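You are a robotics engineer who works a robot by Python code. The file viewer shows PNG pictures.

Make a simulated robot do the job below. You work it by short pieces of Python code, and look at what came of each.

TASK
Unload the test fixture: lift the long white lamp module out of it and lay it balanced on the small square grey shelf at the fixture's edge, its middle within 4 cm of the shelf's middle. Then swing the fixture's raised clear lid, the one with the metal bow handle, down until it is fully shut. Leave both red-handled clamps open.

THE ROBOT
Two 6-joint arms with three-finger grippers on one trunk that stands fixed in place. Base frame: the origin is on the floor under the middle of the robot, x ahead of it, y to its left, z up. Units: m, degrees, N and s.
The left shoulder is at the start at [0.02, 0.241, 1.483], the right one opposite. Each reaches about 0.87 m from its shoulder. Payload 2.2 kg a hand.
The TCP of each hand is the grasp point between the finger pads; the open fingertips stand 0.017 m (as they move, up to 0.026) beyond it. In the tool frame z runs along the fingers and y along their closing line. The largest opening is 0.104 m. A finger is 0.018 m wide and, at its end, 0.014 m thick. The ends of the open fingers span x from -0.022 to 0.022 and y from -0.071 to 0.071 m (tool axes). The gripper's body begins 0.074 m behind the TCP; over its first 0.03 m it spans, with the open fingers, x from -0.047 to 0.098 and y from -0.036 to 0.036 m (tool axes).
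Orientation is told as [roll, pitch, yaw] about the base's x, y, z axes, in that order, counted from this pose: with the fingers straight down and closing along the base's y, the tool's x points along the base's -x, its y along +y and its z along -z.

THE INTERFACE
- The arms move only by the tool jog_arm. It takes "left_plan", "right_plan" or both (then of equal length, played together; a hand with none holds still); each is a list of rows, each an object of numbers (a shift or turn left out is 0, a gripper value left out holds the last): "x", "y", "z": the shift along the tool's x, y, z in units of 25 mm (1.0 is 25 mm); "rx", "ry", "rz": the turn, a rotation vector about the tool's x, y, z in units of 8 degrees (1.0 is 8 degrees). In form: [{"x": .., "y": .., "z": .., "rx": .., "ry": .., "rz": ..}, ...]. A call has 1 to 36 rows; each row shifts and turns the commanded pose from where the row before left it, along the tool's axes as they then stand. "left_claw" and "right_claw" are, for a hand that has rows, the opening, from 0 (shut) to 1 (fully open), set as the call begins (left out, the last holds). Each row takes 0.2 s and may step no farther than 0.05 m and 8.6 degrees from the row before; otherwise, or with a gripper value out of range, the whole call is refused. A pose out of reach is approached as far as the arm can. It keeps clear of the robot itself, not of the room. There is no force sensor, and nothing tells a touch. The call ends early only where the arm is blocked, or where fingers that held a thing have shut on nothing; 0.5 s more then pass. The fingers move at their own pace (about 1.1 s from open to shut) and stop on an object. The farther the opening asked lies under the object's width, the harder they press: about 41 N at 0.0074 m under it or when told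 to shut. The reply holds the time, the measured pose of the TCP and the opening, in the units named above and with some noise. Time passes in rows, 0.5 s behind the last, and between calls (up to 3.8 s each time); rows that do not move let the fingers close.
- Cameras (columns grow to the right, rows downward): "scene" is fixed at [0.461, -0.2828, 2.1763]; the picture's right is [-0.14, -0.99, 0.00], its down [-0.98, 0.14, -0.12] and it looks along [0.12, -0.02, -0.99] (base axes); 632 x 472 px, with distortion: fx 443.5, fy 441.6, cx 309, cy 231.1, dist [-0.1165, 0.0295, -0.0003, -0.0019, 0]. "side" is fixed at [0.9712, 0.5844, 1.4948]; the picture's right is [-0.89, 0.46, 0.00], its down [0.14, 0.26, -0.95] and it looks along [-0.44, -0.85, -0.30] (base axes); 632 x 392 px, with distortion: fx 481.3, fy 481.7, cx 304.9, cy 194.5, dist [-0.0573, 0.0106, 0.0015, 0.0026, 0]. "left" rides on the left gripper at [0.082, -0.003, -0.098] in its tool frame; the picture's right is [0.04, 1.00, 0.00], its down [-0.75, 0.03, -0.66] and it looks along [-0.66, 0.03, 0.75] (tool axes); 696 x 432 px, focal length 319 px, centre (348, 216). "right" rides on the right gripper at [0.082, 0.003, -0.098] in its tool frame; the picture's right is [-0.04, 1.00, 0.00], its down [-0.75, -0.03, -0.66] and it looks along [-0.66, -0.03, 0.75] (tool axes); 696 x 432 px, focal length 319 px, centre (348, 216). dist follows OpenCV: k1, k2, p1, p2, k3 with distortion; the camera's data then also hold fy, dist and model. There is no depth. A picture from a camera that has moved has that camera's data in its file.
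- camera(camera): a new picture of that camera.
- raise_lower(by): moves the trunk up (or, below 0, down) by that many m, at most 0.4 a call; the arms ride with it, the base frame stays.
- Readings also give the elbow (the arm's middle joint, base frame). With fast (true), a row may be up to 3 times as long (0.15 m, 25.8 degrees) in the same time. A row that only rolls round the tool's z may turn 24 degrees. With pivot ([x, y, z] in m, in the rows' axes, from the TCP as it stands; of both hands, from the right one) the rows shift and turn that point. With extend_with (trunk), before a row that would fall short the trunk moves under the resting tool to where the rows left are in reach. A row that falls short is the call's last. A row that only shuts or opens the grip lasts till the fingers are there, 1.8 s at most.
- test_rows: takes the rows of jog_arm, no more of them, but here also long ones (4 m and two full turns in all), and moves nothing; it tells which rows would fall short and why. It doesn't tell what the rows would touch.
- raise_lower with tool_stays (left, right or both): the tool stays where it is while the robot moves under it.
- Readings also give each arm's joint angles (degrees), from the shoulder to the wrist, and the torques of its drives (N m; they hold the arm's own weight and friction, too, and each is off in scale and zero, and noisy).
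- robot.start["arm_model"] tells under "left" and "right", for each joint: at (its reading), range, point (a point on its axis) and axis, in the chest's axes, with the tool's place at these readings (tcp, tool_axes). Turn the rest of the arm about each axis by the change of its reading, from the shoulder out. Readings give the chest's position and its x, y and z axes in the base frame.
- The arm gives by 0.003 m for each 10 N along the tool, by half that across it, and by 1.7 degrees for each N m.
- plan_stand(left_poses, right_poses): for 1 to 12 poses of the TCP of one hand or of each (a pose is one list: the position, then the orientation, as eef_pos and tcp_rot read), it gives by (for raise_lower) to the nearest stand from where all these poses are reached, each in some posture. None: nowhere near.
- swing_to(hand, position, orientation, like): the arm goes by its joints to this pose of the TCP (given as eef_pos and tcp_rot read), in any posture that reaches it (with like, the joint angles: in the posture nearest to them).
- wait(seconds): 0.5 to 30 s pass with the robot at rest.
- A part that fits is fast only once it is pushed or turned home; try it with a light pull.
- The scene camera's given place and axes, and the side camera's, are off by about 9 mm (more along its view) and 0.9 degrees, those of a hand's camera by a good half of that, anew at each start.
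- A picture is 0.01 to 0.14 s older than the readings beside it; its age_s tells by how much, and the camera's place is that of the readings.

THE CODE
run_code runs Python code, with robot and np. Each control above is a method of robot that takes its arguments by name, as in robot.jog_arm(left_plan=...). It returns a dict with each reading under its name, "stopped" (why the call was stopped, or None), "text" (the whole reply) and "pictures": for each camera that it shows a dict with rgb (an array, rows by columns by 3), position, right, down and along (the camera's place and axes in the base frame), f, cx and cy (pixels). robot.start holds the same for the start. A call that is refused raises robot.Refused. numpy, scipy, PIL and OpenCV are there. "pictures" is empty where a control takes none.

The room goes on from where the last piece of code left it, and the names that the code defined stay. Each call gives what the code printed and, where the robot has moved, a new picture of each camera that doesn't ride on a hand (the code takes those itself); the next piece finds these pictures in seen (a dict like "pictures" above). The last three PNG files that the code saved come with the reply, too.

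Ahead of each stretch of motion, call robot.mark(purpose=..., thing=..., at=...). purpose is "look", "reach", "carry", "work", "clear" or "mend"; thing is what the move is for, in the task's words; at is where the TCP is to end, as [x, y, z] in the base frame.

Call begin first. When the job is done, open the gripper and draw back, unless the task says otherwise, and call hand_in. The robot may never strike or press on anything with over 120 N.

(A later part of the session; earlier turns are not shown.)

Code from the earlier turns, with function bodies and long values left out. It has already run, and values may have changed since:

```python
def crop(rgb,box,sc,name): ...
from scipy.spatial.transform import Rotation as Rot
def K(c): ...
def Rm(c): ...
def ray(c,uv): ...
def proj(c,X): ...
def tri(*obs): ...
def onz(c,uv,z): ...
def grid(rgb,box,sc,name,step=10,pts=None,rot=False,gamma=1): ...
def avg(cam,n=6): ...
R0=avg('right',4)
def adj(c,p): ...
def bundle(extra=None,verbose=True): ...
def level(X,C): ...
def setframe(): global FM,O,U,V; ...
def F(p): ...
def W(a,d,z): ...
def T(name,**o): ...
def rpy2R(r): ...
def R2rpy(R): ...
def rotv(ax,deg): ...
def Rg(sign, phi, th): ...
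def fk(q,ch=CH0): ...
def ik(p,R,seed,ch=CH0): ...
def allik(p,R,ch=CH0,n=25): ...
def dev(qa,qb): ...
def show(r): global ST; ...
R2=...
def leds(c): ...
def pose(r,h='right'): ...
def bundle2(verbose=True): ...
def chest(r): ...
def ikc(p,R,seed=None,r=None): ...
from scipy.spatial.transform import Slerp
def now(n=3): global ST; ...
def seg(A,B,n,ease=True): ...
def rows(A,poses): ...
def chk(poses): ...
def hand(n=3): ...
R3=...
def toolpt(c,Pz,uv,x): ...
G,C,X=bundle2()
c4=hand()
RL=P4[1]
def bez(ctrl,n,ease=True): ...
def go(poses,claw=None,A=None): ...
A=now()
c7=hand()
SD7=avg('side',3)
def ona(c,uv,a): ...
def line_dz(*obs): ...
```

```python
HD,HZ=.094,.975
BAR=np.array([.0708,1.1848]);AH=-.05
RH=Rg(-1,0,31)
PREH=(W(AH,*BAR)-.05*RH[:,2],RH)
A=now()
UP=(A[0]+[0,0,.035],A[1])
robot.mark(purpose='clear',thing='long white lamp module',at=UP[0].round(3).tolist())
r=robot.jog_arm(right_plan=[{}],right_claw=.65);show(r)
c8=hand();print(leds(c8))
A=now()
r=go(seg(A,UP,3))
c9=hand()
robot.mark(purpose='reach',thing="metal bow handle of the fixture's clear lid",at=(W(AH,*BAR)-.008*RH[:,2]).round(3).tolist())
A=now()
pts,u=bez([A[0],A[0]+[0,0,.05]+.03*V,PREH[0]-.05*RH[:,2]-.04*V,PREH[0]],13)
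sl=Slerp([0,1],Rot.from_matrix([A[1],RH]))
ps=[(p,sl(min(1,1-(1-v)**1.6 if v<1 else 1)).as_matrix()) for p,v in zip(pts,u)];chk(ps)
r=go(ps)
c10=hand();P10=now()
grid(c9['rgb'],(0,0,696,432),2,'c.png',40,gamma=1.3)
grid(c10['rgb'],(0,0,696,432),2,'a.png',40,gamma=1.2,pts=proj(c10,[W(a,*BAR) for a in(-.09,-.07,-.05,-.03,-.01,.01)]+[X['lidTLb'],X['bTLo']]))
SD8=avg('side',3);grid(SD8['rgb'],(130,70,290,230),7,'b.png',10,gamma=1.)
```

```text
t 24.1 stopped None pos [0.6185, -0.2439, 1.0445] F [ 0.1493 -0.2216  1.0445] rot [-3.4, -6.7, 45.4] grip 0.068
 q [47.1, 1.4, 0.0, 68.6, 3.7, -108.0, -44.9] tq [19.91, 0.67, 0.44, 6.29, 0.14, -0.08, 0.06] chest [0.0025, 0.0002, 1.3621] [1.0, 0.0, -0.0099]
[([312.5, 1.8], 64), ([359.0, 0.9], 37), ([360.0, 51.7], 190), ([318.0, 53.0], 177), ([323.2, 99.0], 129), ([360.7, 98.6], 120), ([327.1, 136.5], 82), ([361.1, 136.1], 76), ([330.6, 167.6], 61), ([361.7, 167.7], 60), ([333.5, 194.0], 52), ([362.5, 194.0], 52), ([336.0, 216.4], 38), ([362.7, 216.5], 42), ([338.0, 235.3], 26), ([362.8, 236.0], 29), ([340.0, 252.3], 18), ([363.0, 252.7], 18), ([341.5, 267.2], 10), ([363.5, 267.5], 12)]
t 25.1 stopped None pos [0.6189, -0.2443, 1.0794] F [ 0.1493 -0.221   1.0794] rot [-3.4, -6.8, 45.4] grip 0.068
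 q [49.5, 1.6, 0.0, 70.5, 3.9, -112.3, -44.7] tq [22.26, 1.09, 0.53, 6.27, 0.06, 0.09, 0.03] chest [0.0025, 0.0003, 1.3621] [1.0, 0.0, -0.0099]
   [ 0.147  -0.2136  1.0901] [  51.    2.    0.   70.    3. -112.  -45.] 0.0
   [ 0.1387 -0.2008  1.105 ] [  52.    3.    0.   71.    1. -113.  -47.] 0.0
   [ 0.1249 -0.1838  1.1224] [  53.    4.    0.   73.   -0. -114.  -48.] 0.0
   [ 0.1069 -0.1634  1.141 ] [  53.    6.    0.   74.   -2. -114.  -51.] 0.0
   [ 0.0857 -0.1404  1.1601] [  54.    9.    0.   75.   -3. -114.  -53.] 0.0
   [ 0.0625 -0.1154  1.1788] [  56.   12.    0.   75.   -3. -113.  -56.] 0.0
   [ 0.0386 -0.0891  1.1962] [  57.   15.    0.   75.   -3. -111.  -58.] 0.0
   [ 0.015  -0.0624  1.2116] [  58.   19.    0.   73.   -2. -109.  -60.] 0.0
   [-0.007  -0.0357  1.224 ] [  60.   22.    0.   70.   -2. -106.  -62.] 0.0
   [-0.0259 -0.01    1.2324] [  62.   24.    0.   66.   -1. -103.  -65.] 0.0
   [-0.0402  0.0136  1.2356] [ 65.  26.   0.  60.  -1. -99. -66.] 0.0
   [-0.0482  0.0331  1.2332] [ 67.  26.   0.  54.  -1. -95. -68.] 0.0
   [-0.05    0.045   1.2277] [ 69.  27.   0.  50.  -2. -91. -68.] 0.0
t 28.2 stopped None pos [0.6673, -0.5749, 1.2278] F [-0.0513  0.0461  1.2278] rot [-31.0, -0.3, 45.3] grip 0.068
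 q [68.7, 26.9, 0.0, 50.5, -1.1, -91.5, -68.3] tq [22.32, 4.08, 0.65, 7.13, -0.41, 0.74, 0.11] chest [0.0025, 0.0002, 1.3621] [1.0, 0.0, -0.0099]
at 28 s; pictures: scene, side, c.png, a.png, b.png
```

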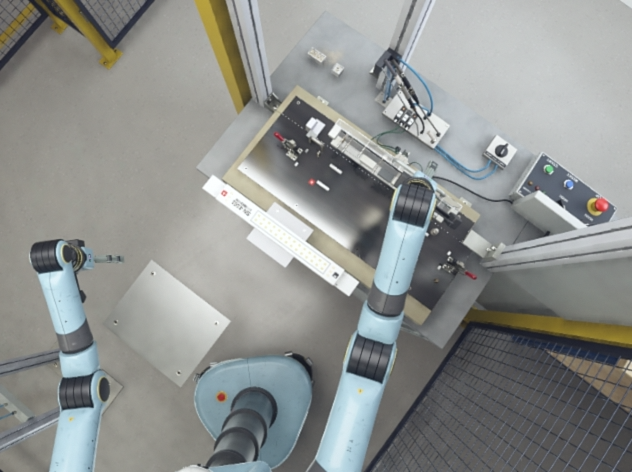

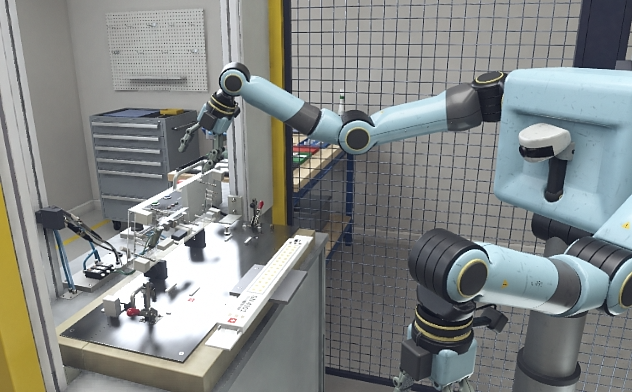

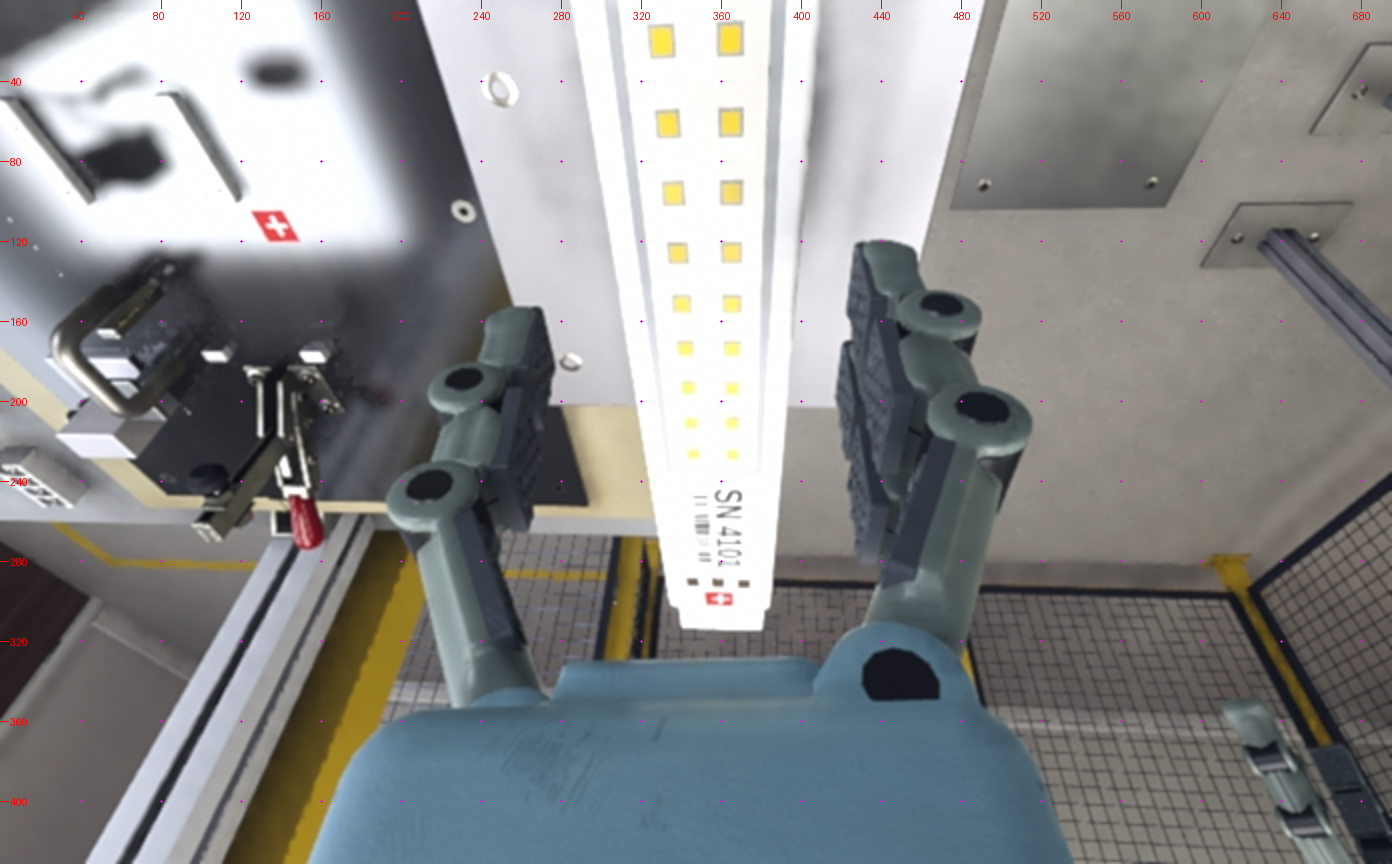

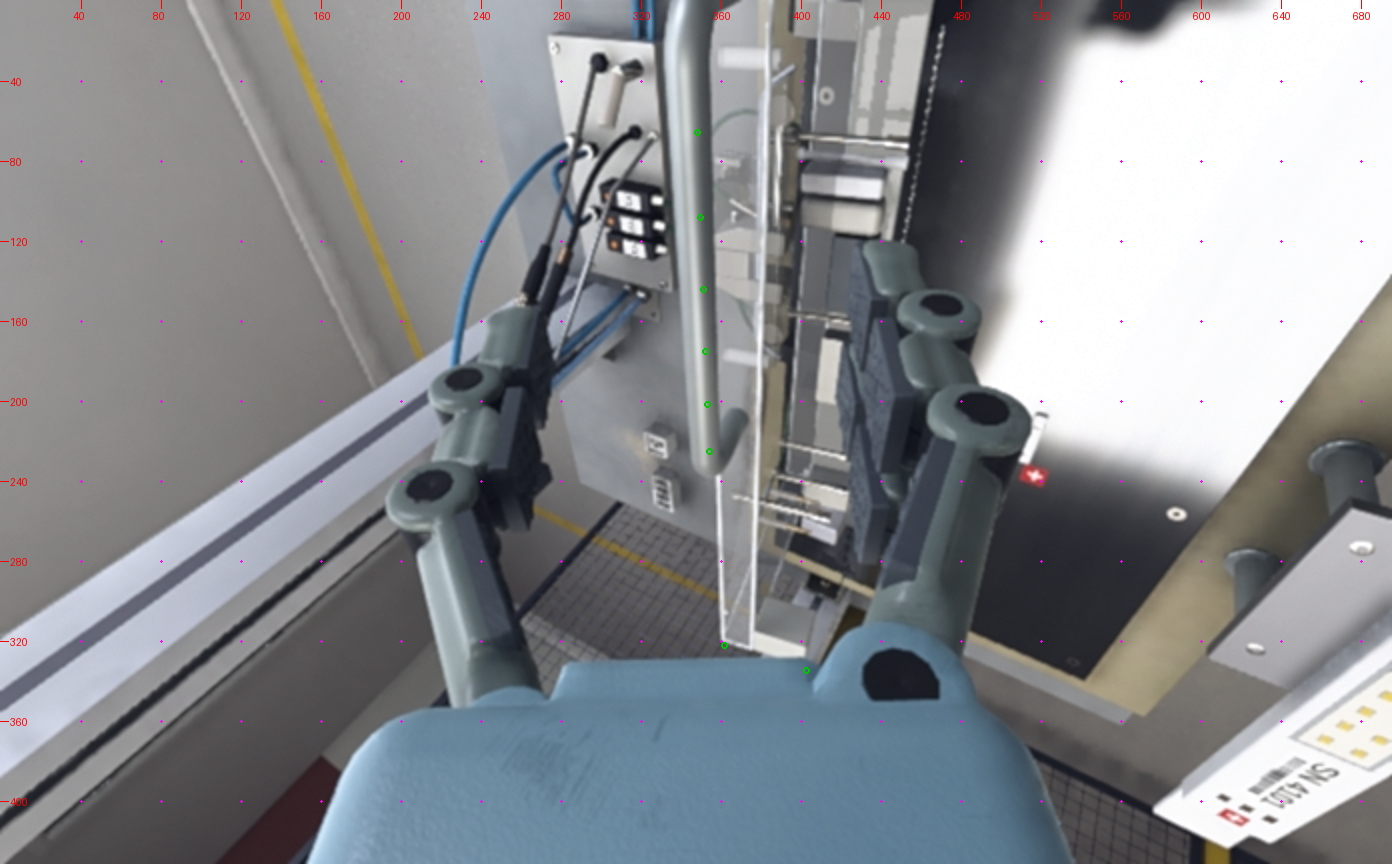

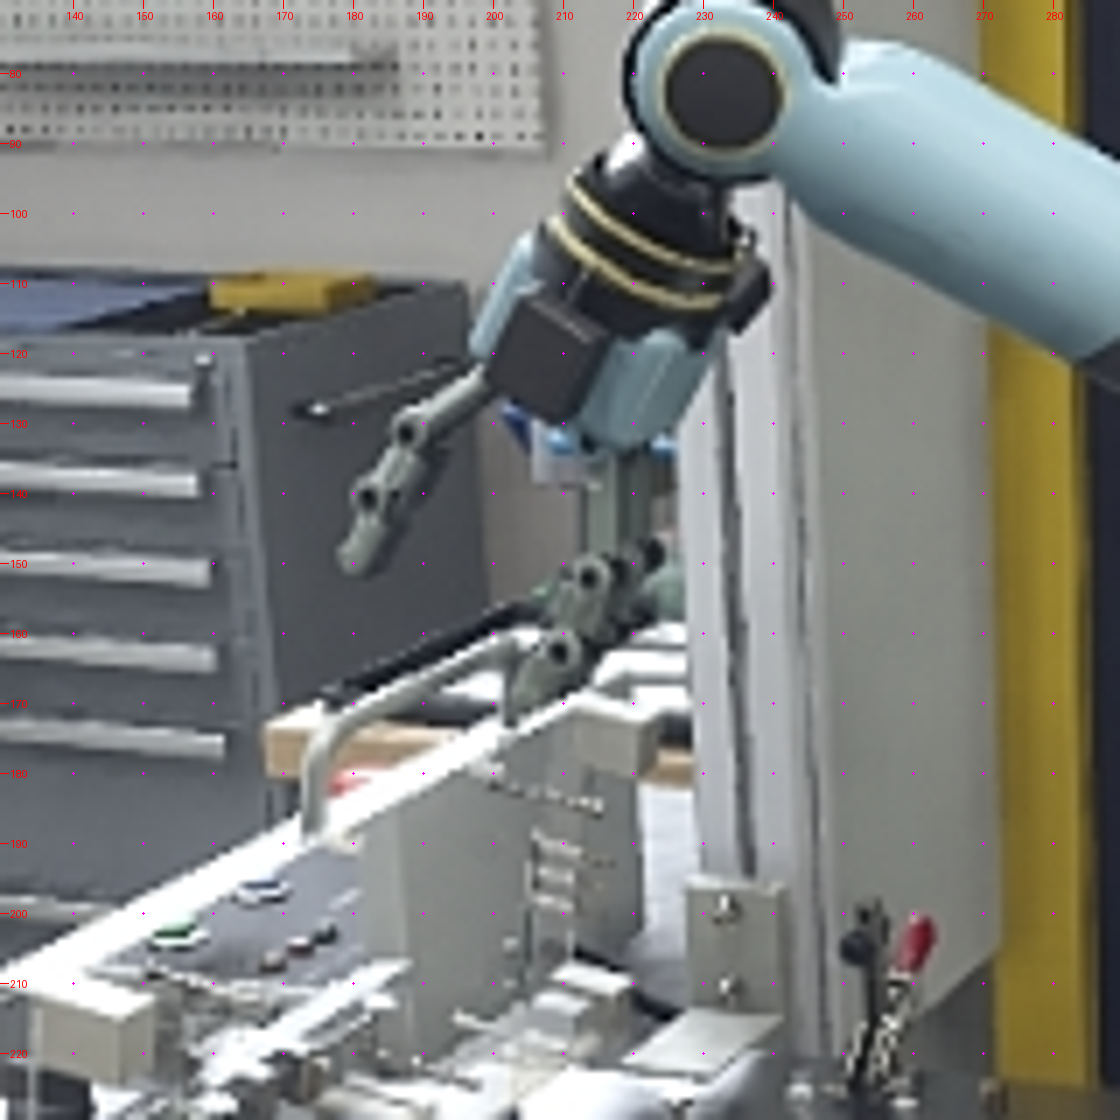

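```python
print(line_dz((C['sd'],(190,166.5)),(C['r1'],(305.5,15)),(C['sc'],(420,176.5)),(C['r0'],(262,250)),(c10,(347.8,145)),(c10,(347.8,145)),(c10,(347.8,145))))
BAR=np.array([.0718,1.1852])
A=now()
GH=(W(AH,*BAR)-.010*RH[:,2],RH)
r=go(seg(A,GH,4),claw=.3)
r=robot.jog_arm(right_plan=[{}],right_claw=.0065/.104);show(r)
c11=hand();P11=now()
grid(c11['rgb'],(0,0,696,432),2,'a.png',40,gamma=1.,pts=proj(c11,[W(a,*BAR) for a in(-.09,-.07,-.05,-.03,-.01,.01)]))
SD9=avg('side',3);grid(SD9['rgb'],(115,110,275,290),7,'b.png',10,gamma=1.)
```

```text
(array([0.0722, 1.1843]), array([-0.0002,  0.0007,  0.0011,  0.0012, -0.001 , -0.001 , -0.001 ]))
t 29.5 stopped None pos [0.6815, -0.5885, 1.1932] F [-0.051   0.0658  1.1932] rot [-31.1, 0.3, 45.4] grip 0.0311
 q [70.9, 26.4, 0.0, 39.5, -2.7, -82.7, -68.5] tq [22.55, 4.52, 0.31, 7.46, -0.29, 0.67, 0.09] chest [0.0026, -0.0001, 1.3621] [1.0, 0.0, -0.0099]
t 30.2 stopped None pos [0.6826, -0.589, 1.1932] F [-0.0506  0.0669  1.1932] rot [-31.1, 0.3, 45.4] grip 0.0062
 q [70.7, 26.4, 0.0, 39.8, -2.6, -82.8, -68.5] tq [23.18, 4.35, 0.49, 7.32, -0.36, 0.74, 0.07] chest [0.0026, -0.0, 1.3621] [1.0, 0.0, -0.01]
at 30 s; pictures: scene, side, a.png, b.png
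```

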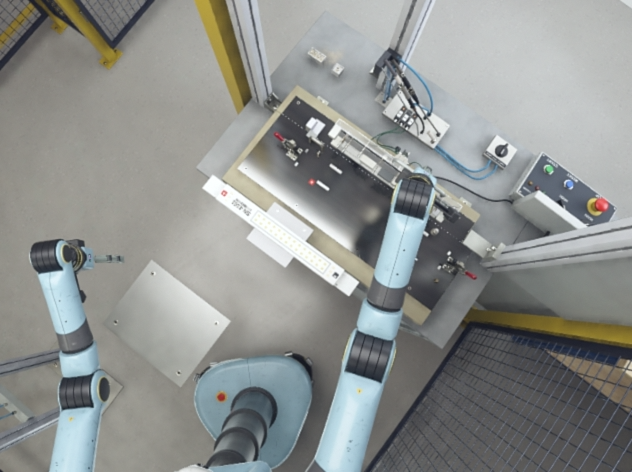

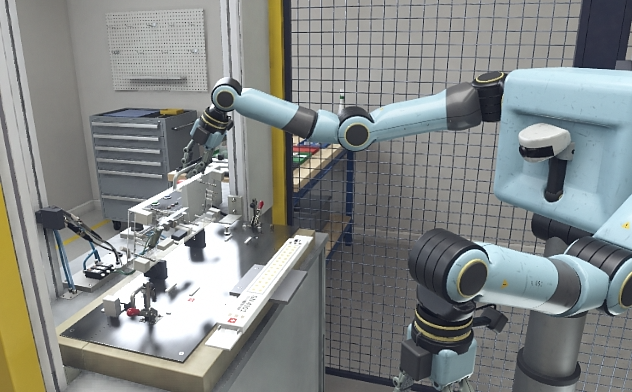

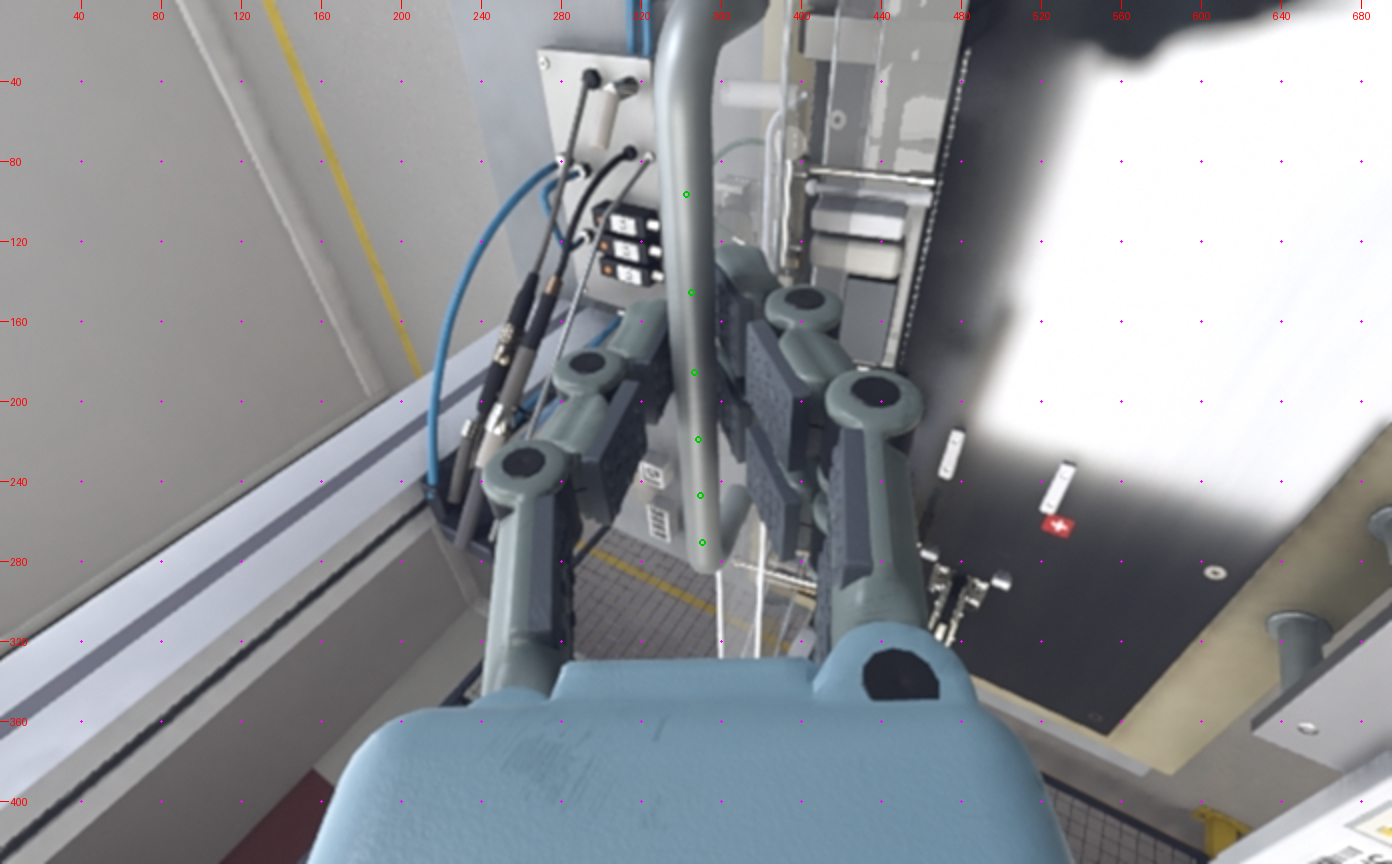

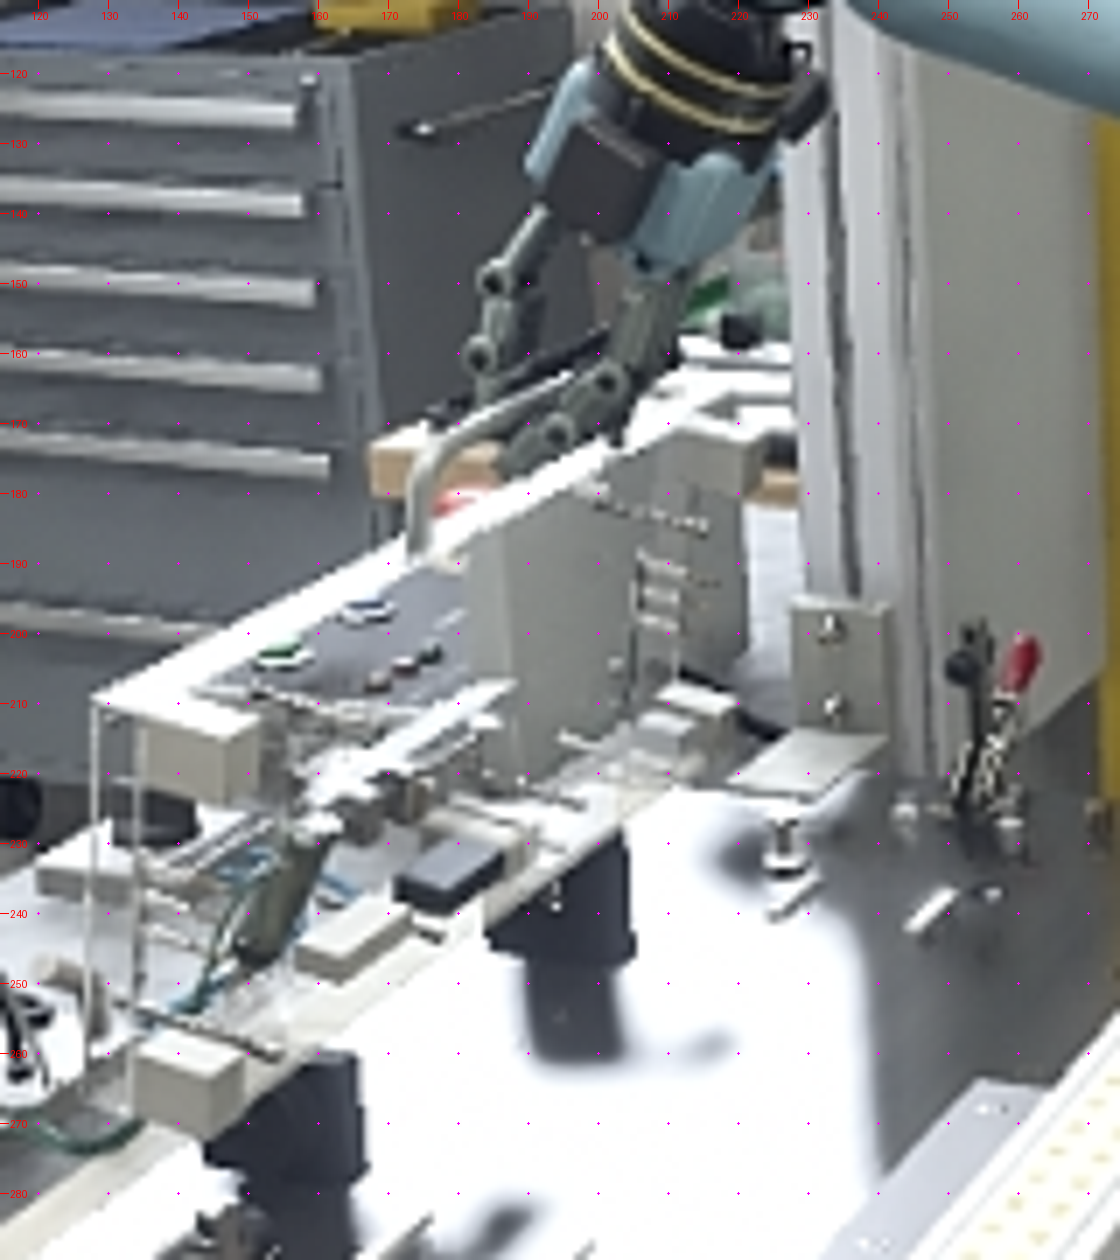

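```python
print('single',toolpt(c11,P11,(293.7,181.7),.0075),toolpt(c11,P11,(261.8,231),.0075),toolpt(c11,P11,(331,150),.009))
print('pair',toolpt(c11,P11,(402.3,149.3),.0206),toolpt(c11,P11,(437.8,196),.0206),toolpt(c11,P11,(358,126),.022))
grid(c11['rgb'],(250,100,460,290),7,'a.png',10,gamma=.6)
```

```text
single [ 0.0075 -0.0218  0.0026] [ 0.0075 -0.0294 -0.0262] [ 0.009  -0.007   0.0246]
pair [0.0206 0.0222 0.003 ] [ 0.0206  0.0295 -0.0264] [0.022  0.0056 0.0212]
at 30 s; pictures: a.png
```

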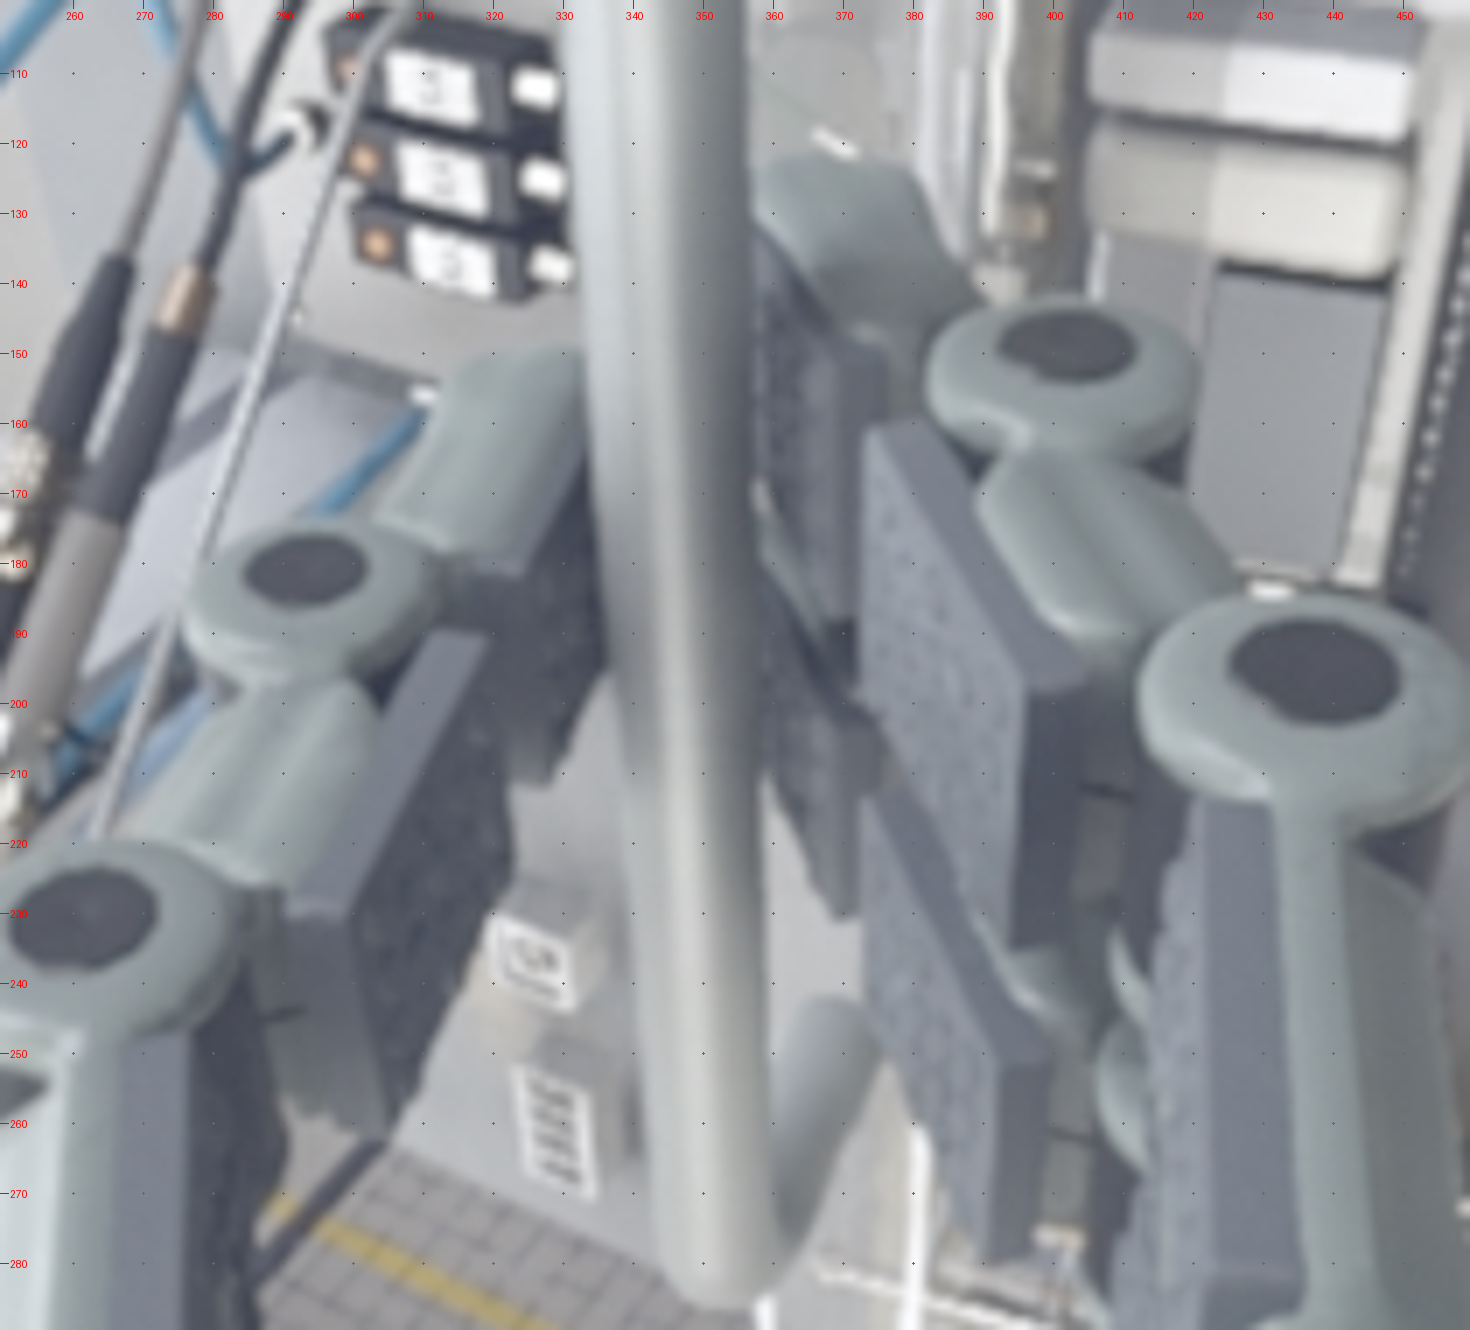

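```python
RAD=np.hypot(BAR[0]-HD,BAR[1]-HZ);AL0=np.degrees(np.arctan2(HD-BAR[0],BAR[1]-HZ));print(RAD,AL0)
def barat(x): 
    al=np.radians(AL0+x);return W(AH,HD-RAD*np.sin(al),HZ+RAD*np.cos(al))
def lidpose(x):
    R=Rg(-1,0,31-2*x/80);return barat(x)-.010*R[:,2],R
robot.mark(purpose='work',thing="fixture's clear lid with the metal bow handle",at=lidpose(80)[0].round(3).tolist())
xs=[1.5,4.5,8.5,13,17.5,22,26.5,31,35.5,39.5,43,45]
chk([lidpose(x) for x in (20,45,60,70,80)])
r=go([lidpose(x) for x in xs]);print('aim',F(lidpose(45)[0]))
def lidpt(p,x):
    return W(0,HD,HZ)+rotv(np.cross([0,0,1],-V),x)@(p-W(0,HD,HZ))
def look(x):
    global cH,PH,SDn
    cH=hand();PH=now()
    mp=[lidpt(W(a,*BAR),x) for a in(-.09,-.07,-.05,-.03,-.01,.01)]+[lidpt(X[n],x) for n in('lidTLb','bTLo','bTLi')]+[lidpt(W(.1945,.0594,1.0279),x),lidpt(W(.1945,.1094,1.0111),x),lidpt(W(-.1689,.0399,1.1434),x)]
    grid(cH['rgb'],(0,0,696,432),2,'a.png',40,gamma=1.,pts=proj(cH,mp))
    SDn=avg('side',3);grid(SDn['rgb'],(115,150,295,325),7,'b.png',10,gamma=1.2,pts=proj(C['sd'],mp))
look(45)
```

```text
0.21136906112295625 6.028869780015593
   [-0.05   -0.0038  1.1735] [ 54.  27.   0.  69.   3. -97. -63.] 0.0
   [-0.05   -0.0753  1.1166] [  38.   27.    0.   88.    5. -102.  -55.] 0.0
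   [-0.05   -0.1041  1.0696] [  31.   25.    0.   92.    5. -100.  -52.] 0.0
   [-0.05   -0.116   1.0348] [ 27.  24.   0.  92.   4. -97. -51.] 0.0
   [-0.05   -0.1217  0.9984] [ 24.  23.   0.  91.   3. -92. -50.] 0.0
t 33.0 stopped None pos [0.5827, -0.4869, 1.1155] F [-0.0484 -0.0759  1.1155] rot [-29.9, -0.4, 45.3] grip 0.0063
 q [38.0, 26.7, 0.0, 88.2, 5.8, -102.2, -54.7] tq [20.32, 8.37, 0.62, 6.69, -0.59, 1.21, 0.08] chest [0.0026, -0.0001, 1.3621] [1.0, -0.0001, -0.01]
aim [-0.05   -0.0753  1.1166]
at 33 s; pictures: scene, side, a.png, b.png
```

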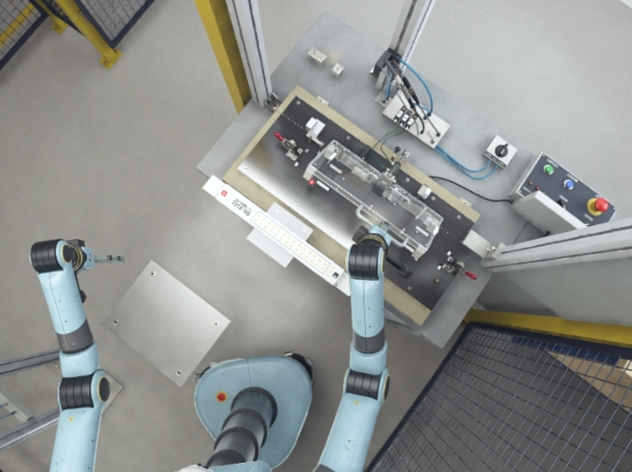

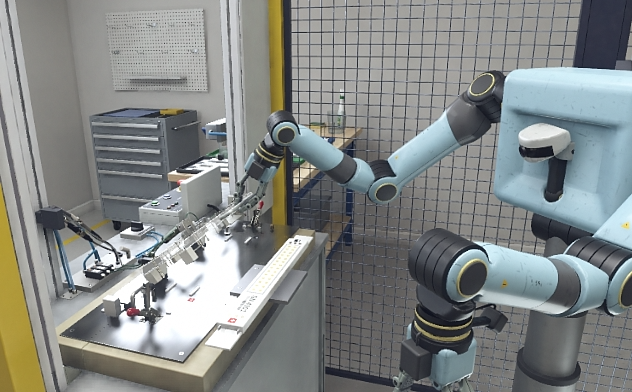

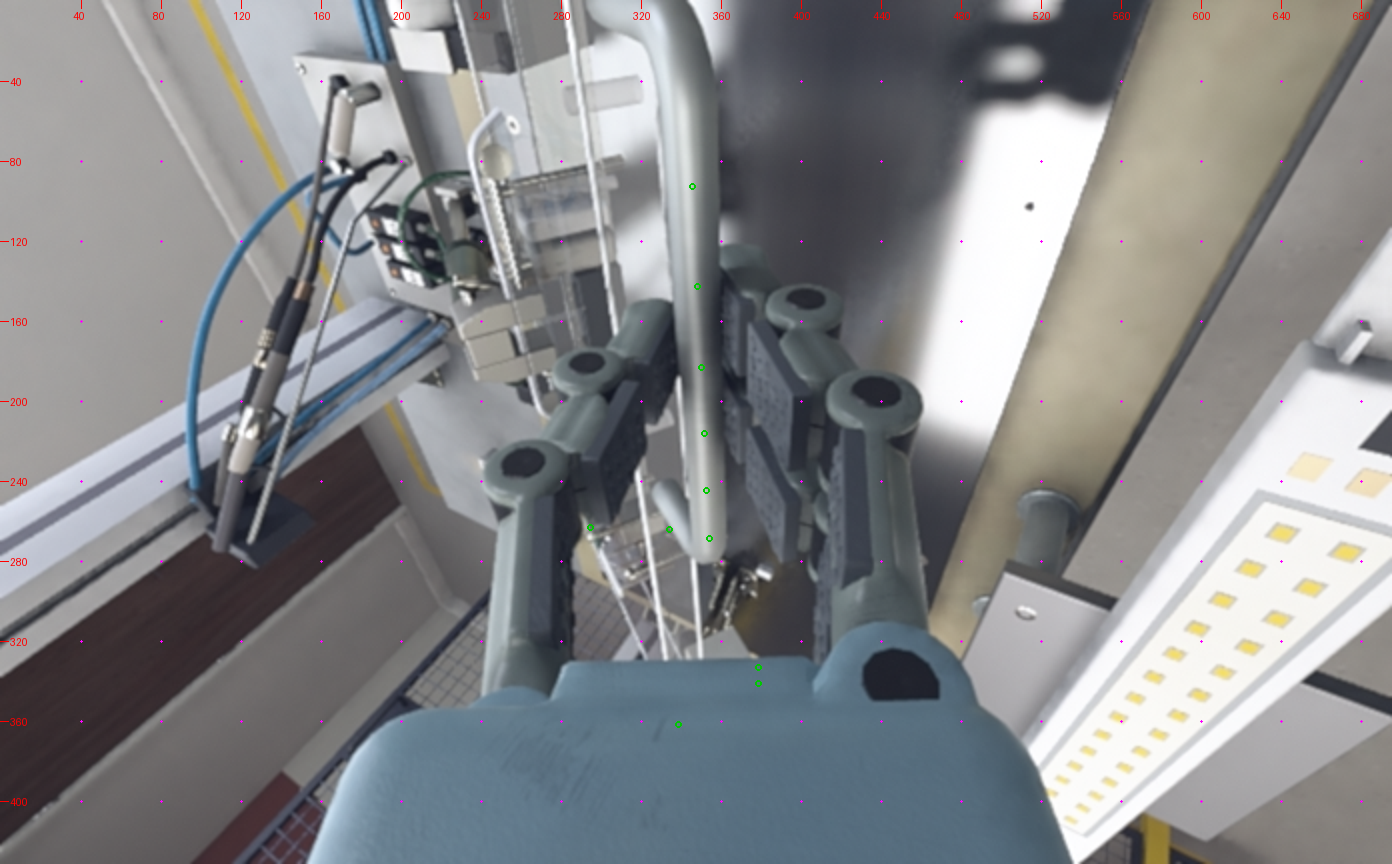

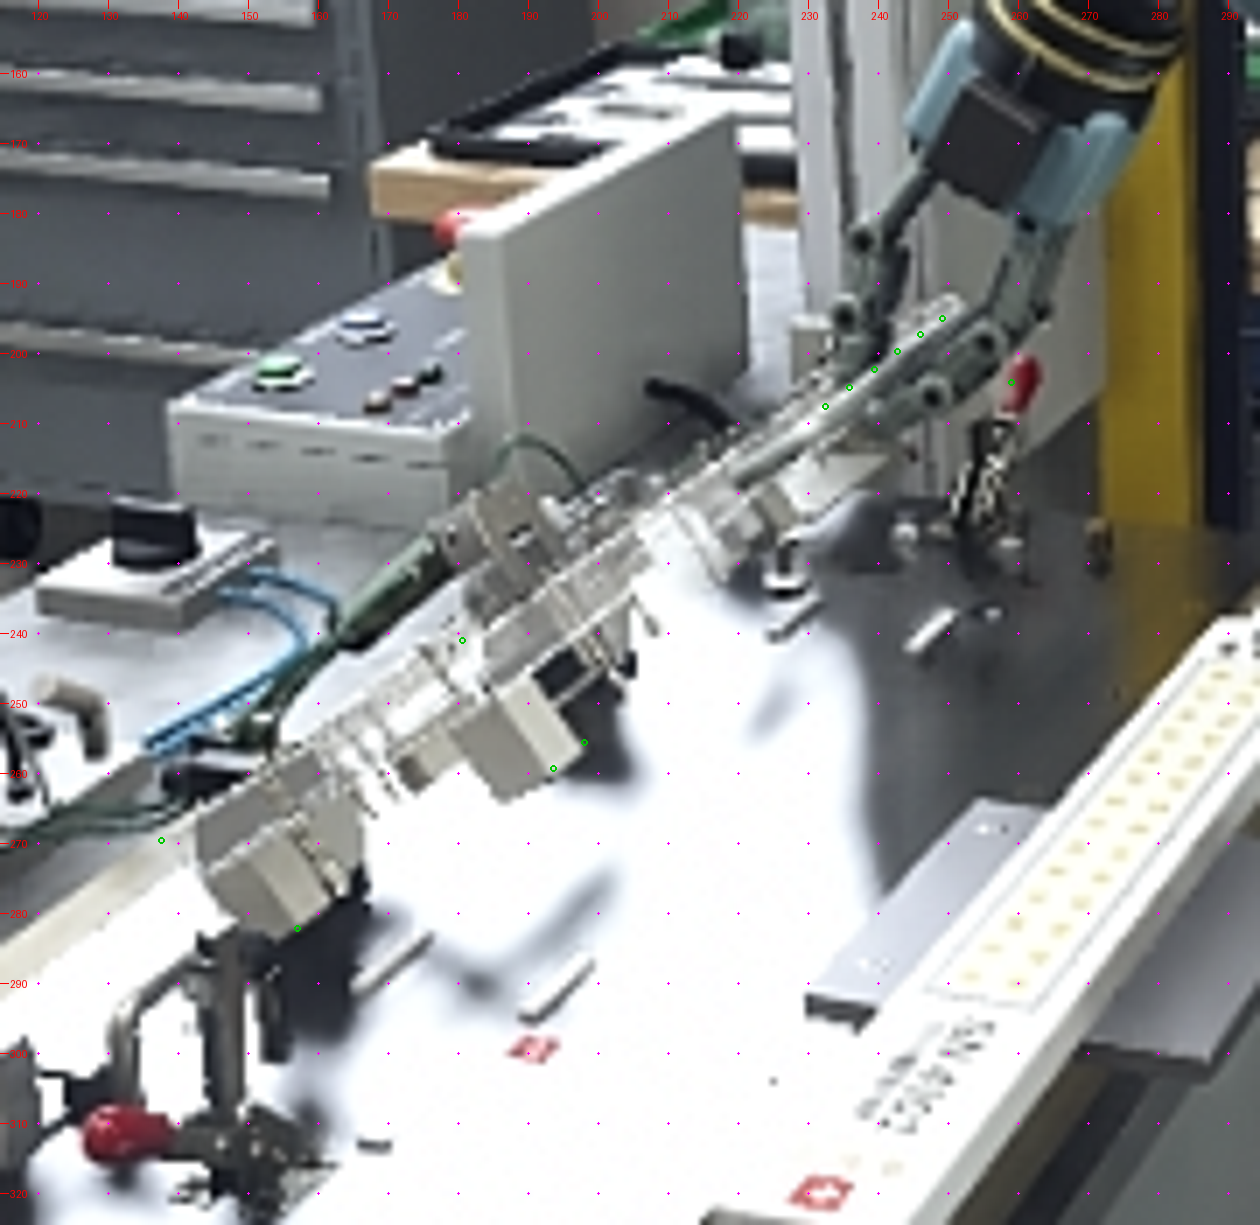

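```python
xs=[47,50.5,54.5,58.5,62.5,66.5,70,73,75.5,77.5,79,80,80.5]
r=go([lidpose(x) for x in xs]);print('aim',F(lidpose(80.5)[0]))
look(80)
```

```text
t 35.8 stopped None pos [0.5506, -0.457, 0.9992] F [-0.0498 -0.1198  0.9992] rot [-29.1, 0.2, 44.9] grip 0.0063
 q [23.8, 22.6, 0.0, 90.6, 2.2, -92.3, -49.4] tq [14.2, 5.59, 0.53, 5.22, -0.05, -0.08, -0.01] chest [0.0025, -0.0, 1.3622] [1.0, 0.0, -0.0099]
aim [-0.05   -0.1218  0.9965]
at 36 s; pictures: scene, side, a.png, b.png
```

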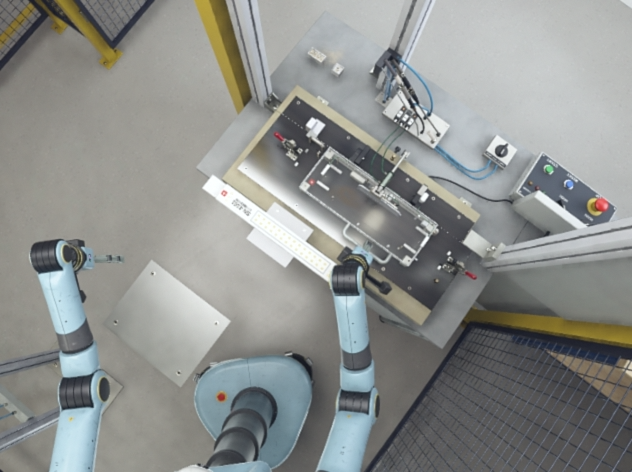

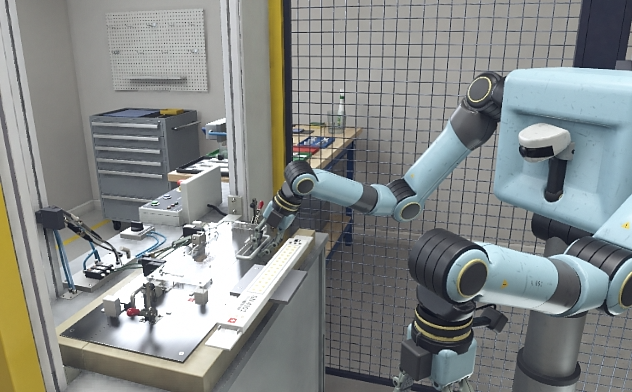

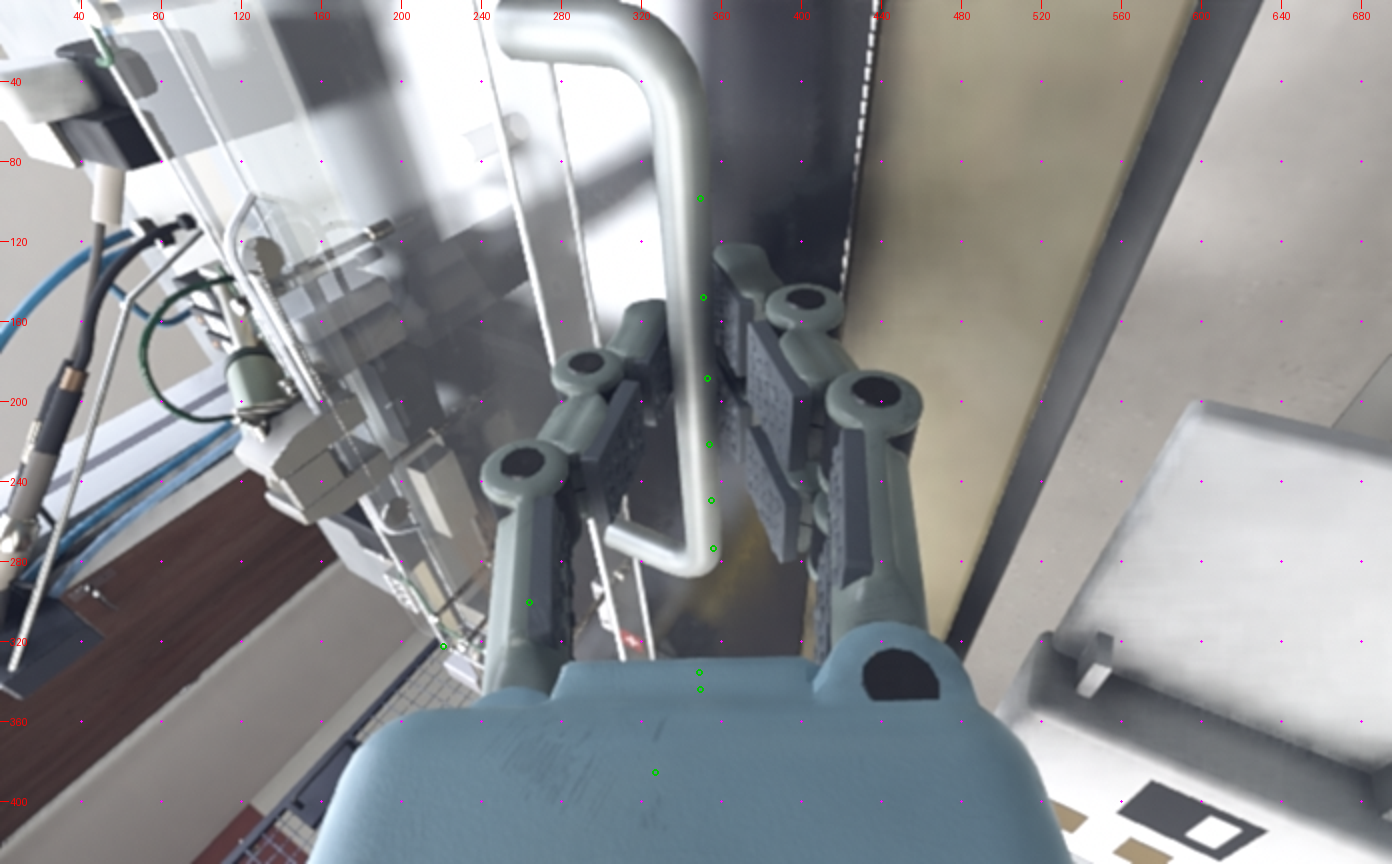

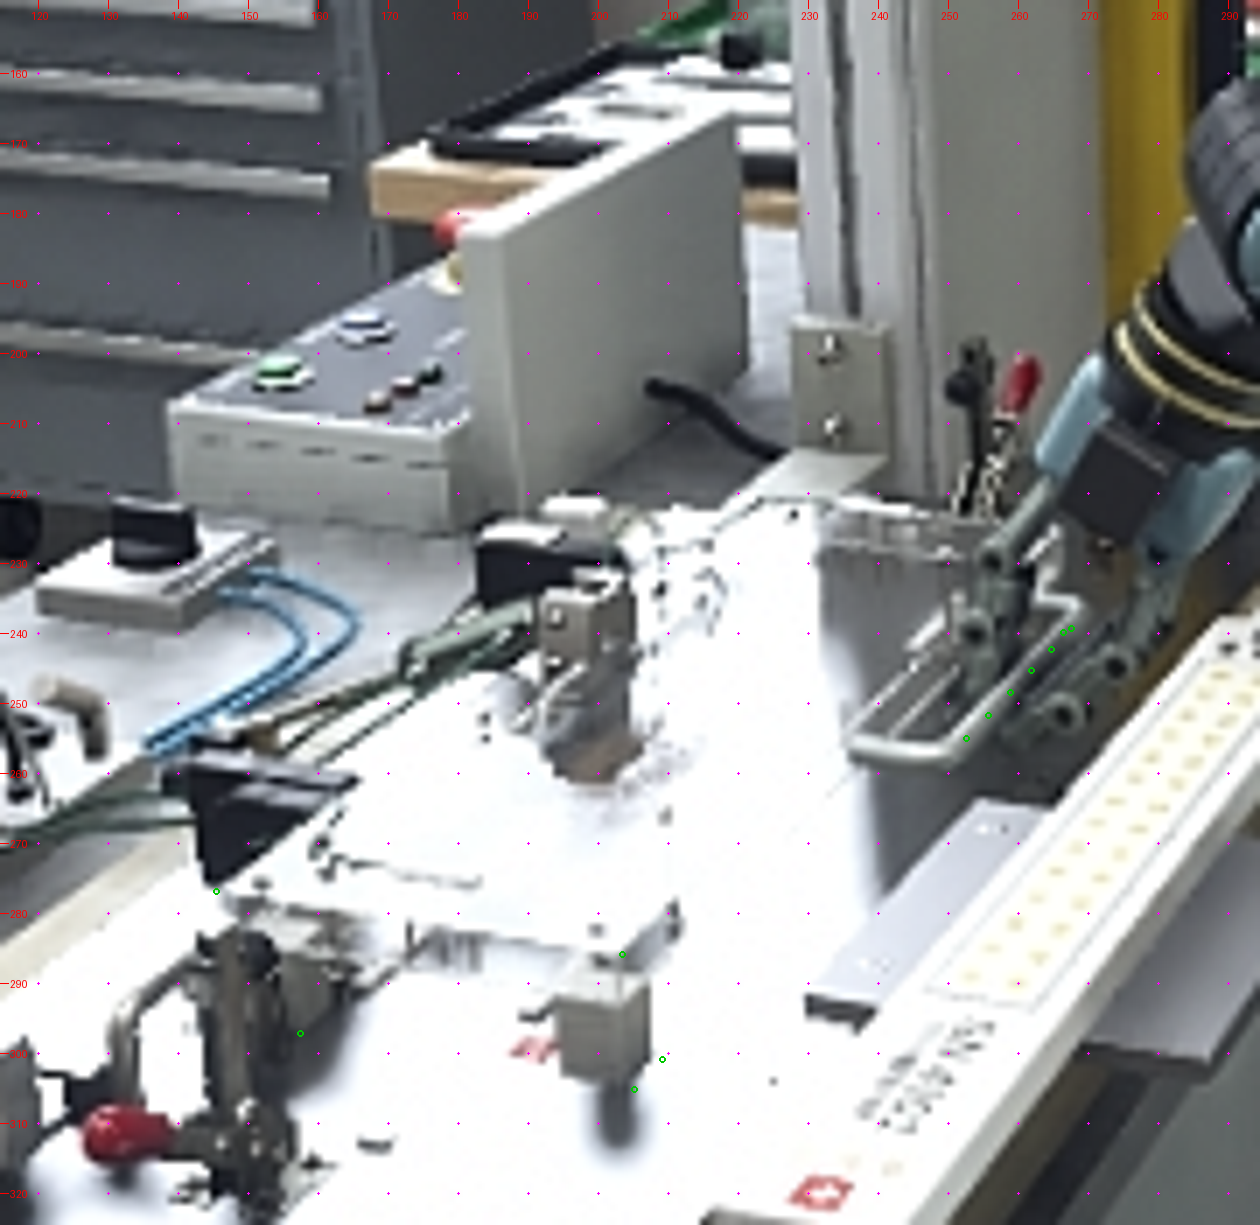

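```python
SCn=avg('scene',5);SDn=avg('side',5)
mp=[lidpt(X[n],80) for n in('lidTLb','bTLo','bTLi')]+[lidpt(W(.1945,.1094,1.0111),80),lidpt(W(-.1689,.0848,1.1533),80),lidpt(W(-.1689,.1094,1.0111),80)]
grid(SCn['rgb'],(290,135,450,285),8,'a.png',10,gamma=1.3,pts=proj(C['sc'],mp))
grid(SDn['rgb'],(135,255,225,325),14,'b.png',5,gamma=1.6)
print('bar',line_dz((C['sd'],(258,246.5)),(cH,(345.3,185))),'predicted',F(barat(80)))
print('foot',ona(C['sd'],(203,304),.194),ona(C['sd'],(194.3,303),.194),ona(C['sd'],(207.2,300),.1756))
T('module red',sc=(224.5,193),sd=(231.7,320))
```

```text
bar (array([-0.1186,  0.9988]), array([-0., -0.])) predicted [-0.05   -0.1169  0.9896]
foot [ 0.194  -0.0778  0.9521] [ 0.194  -0.0566  0.9509] [ 0.1756 -0.0781  0.9516]
module red [ 0.3367 -0.2182  1.026 ] [ 0.753 -0.113  1.026] [array([-0.,  0.]), array([-0., -0.])]
at 36 s; pictures: a.png, b.png
```

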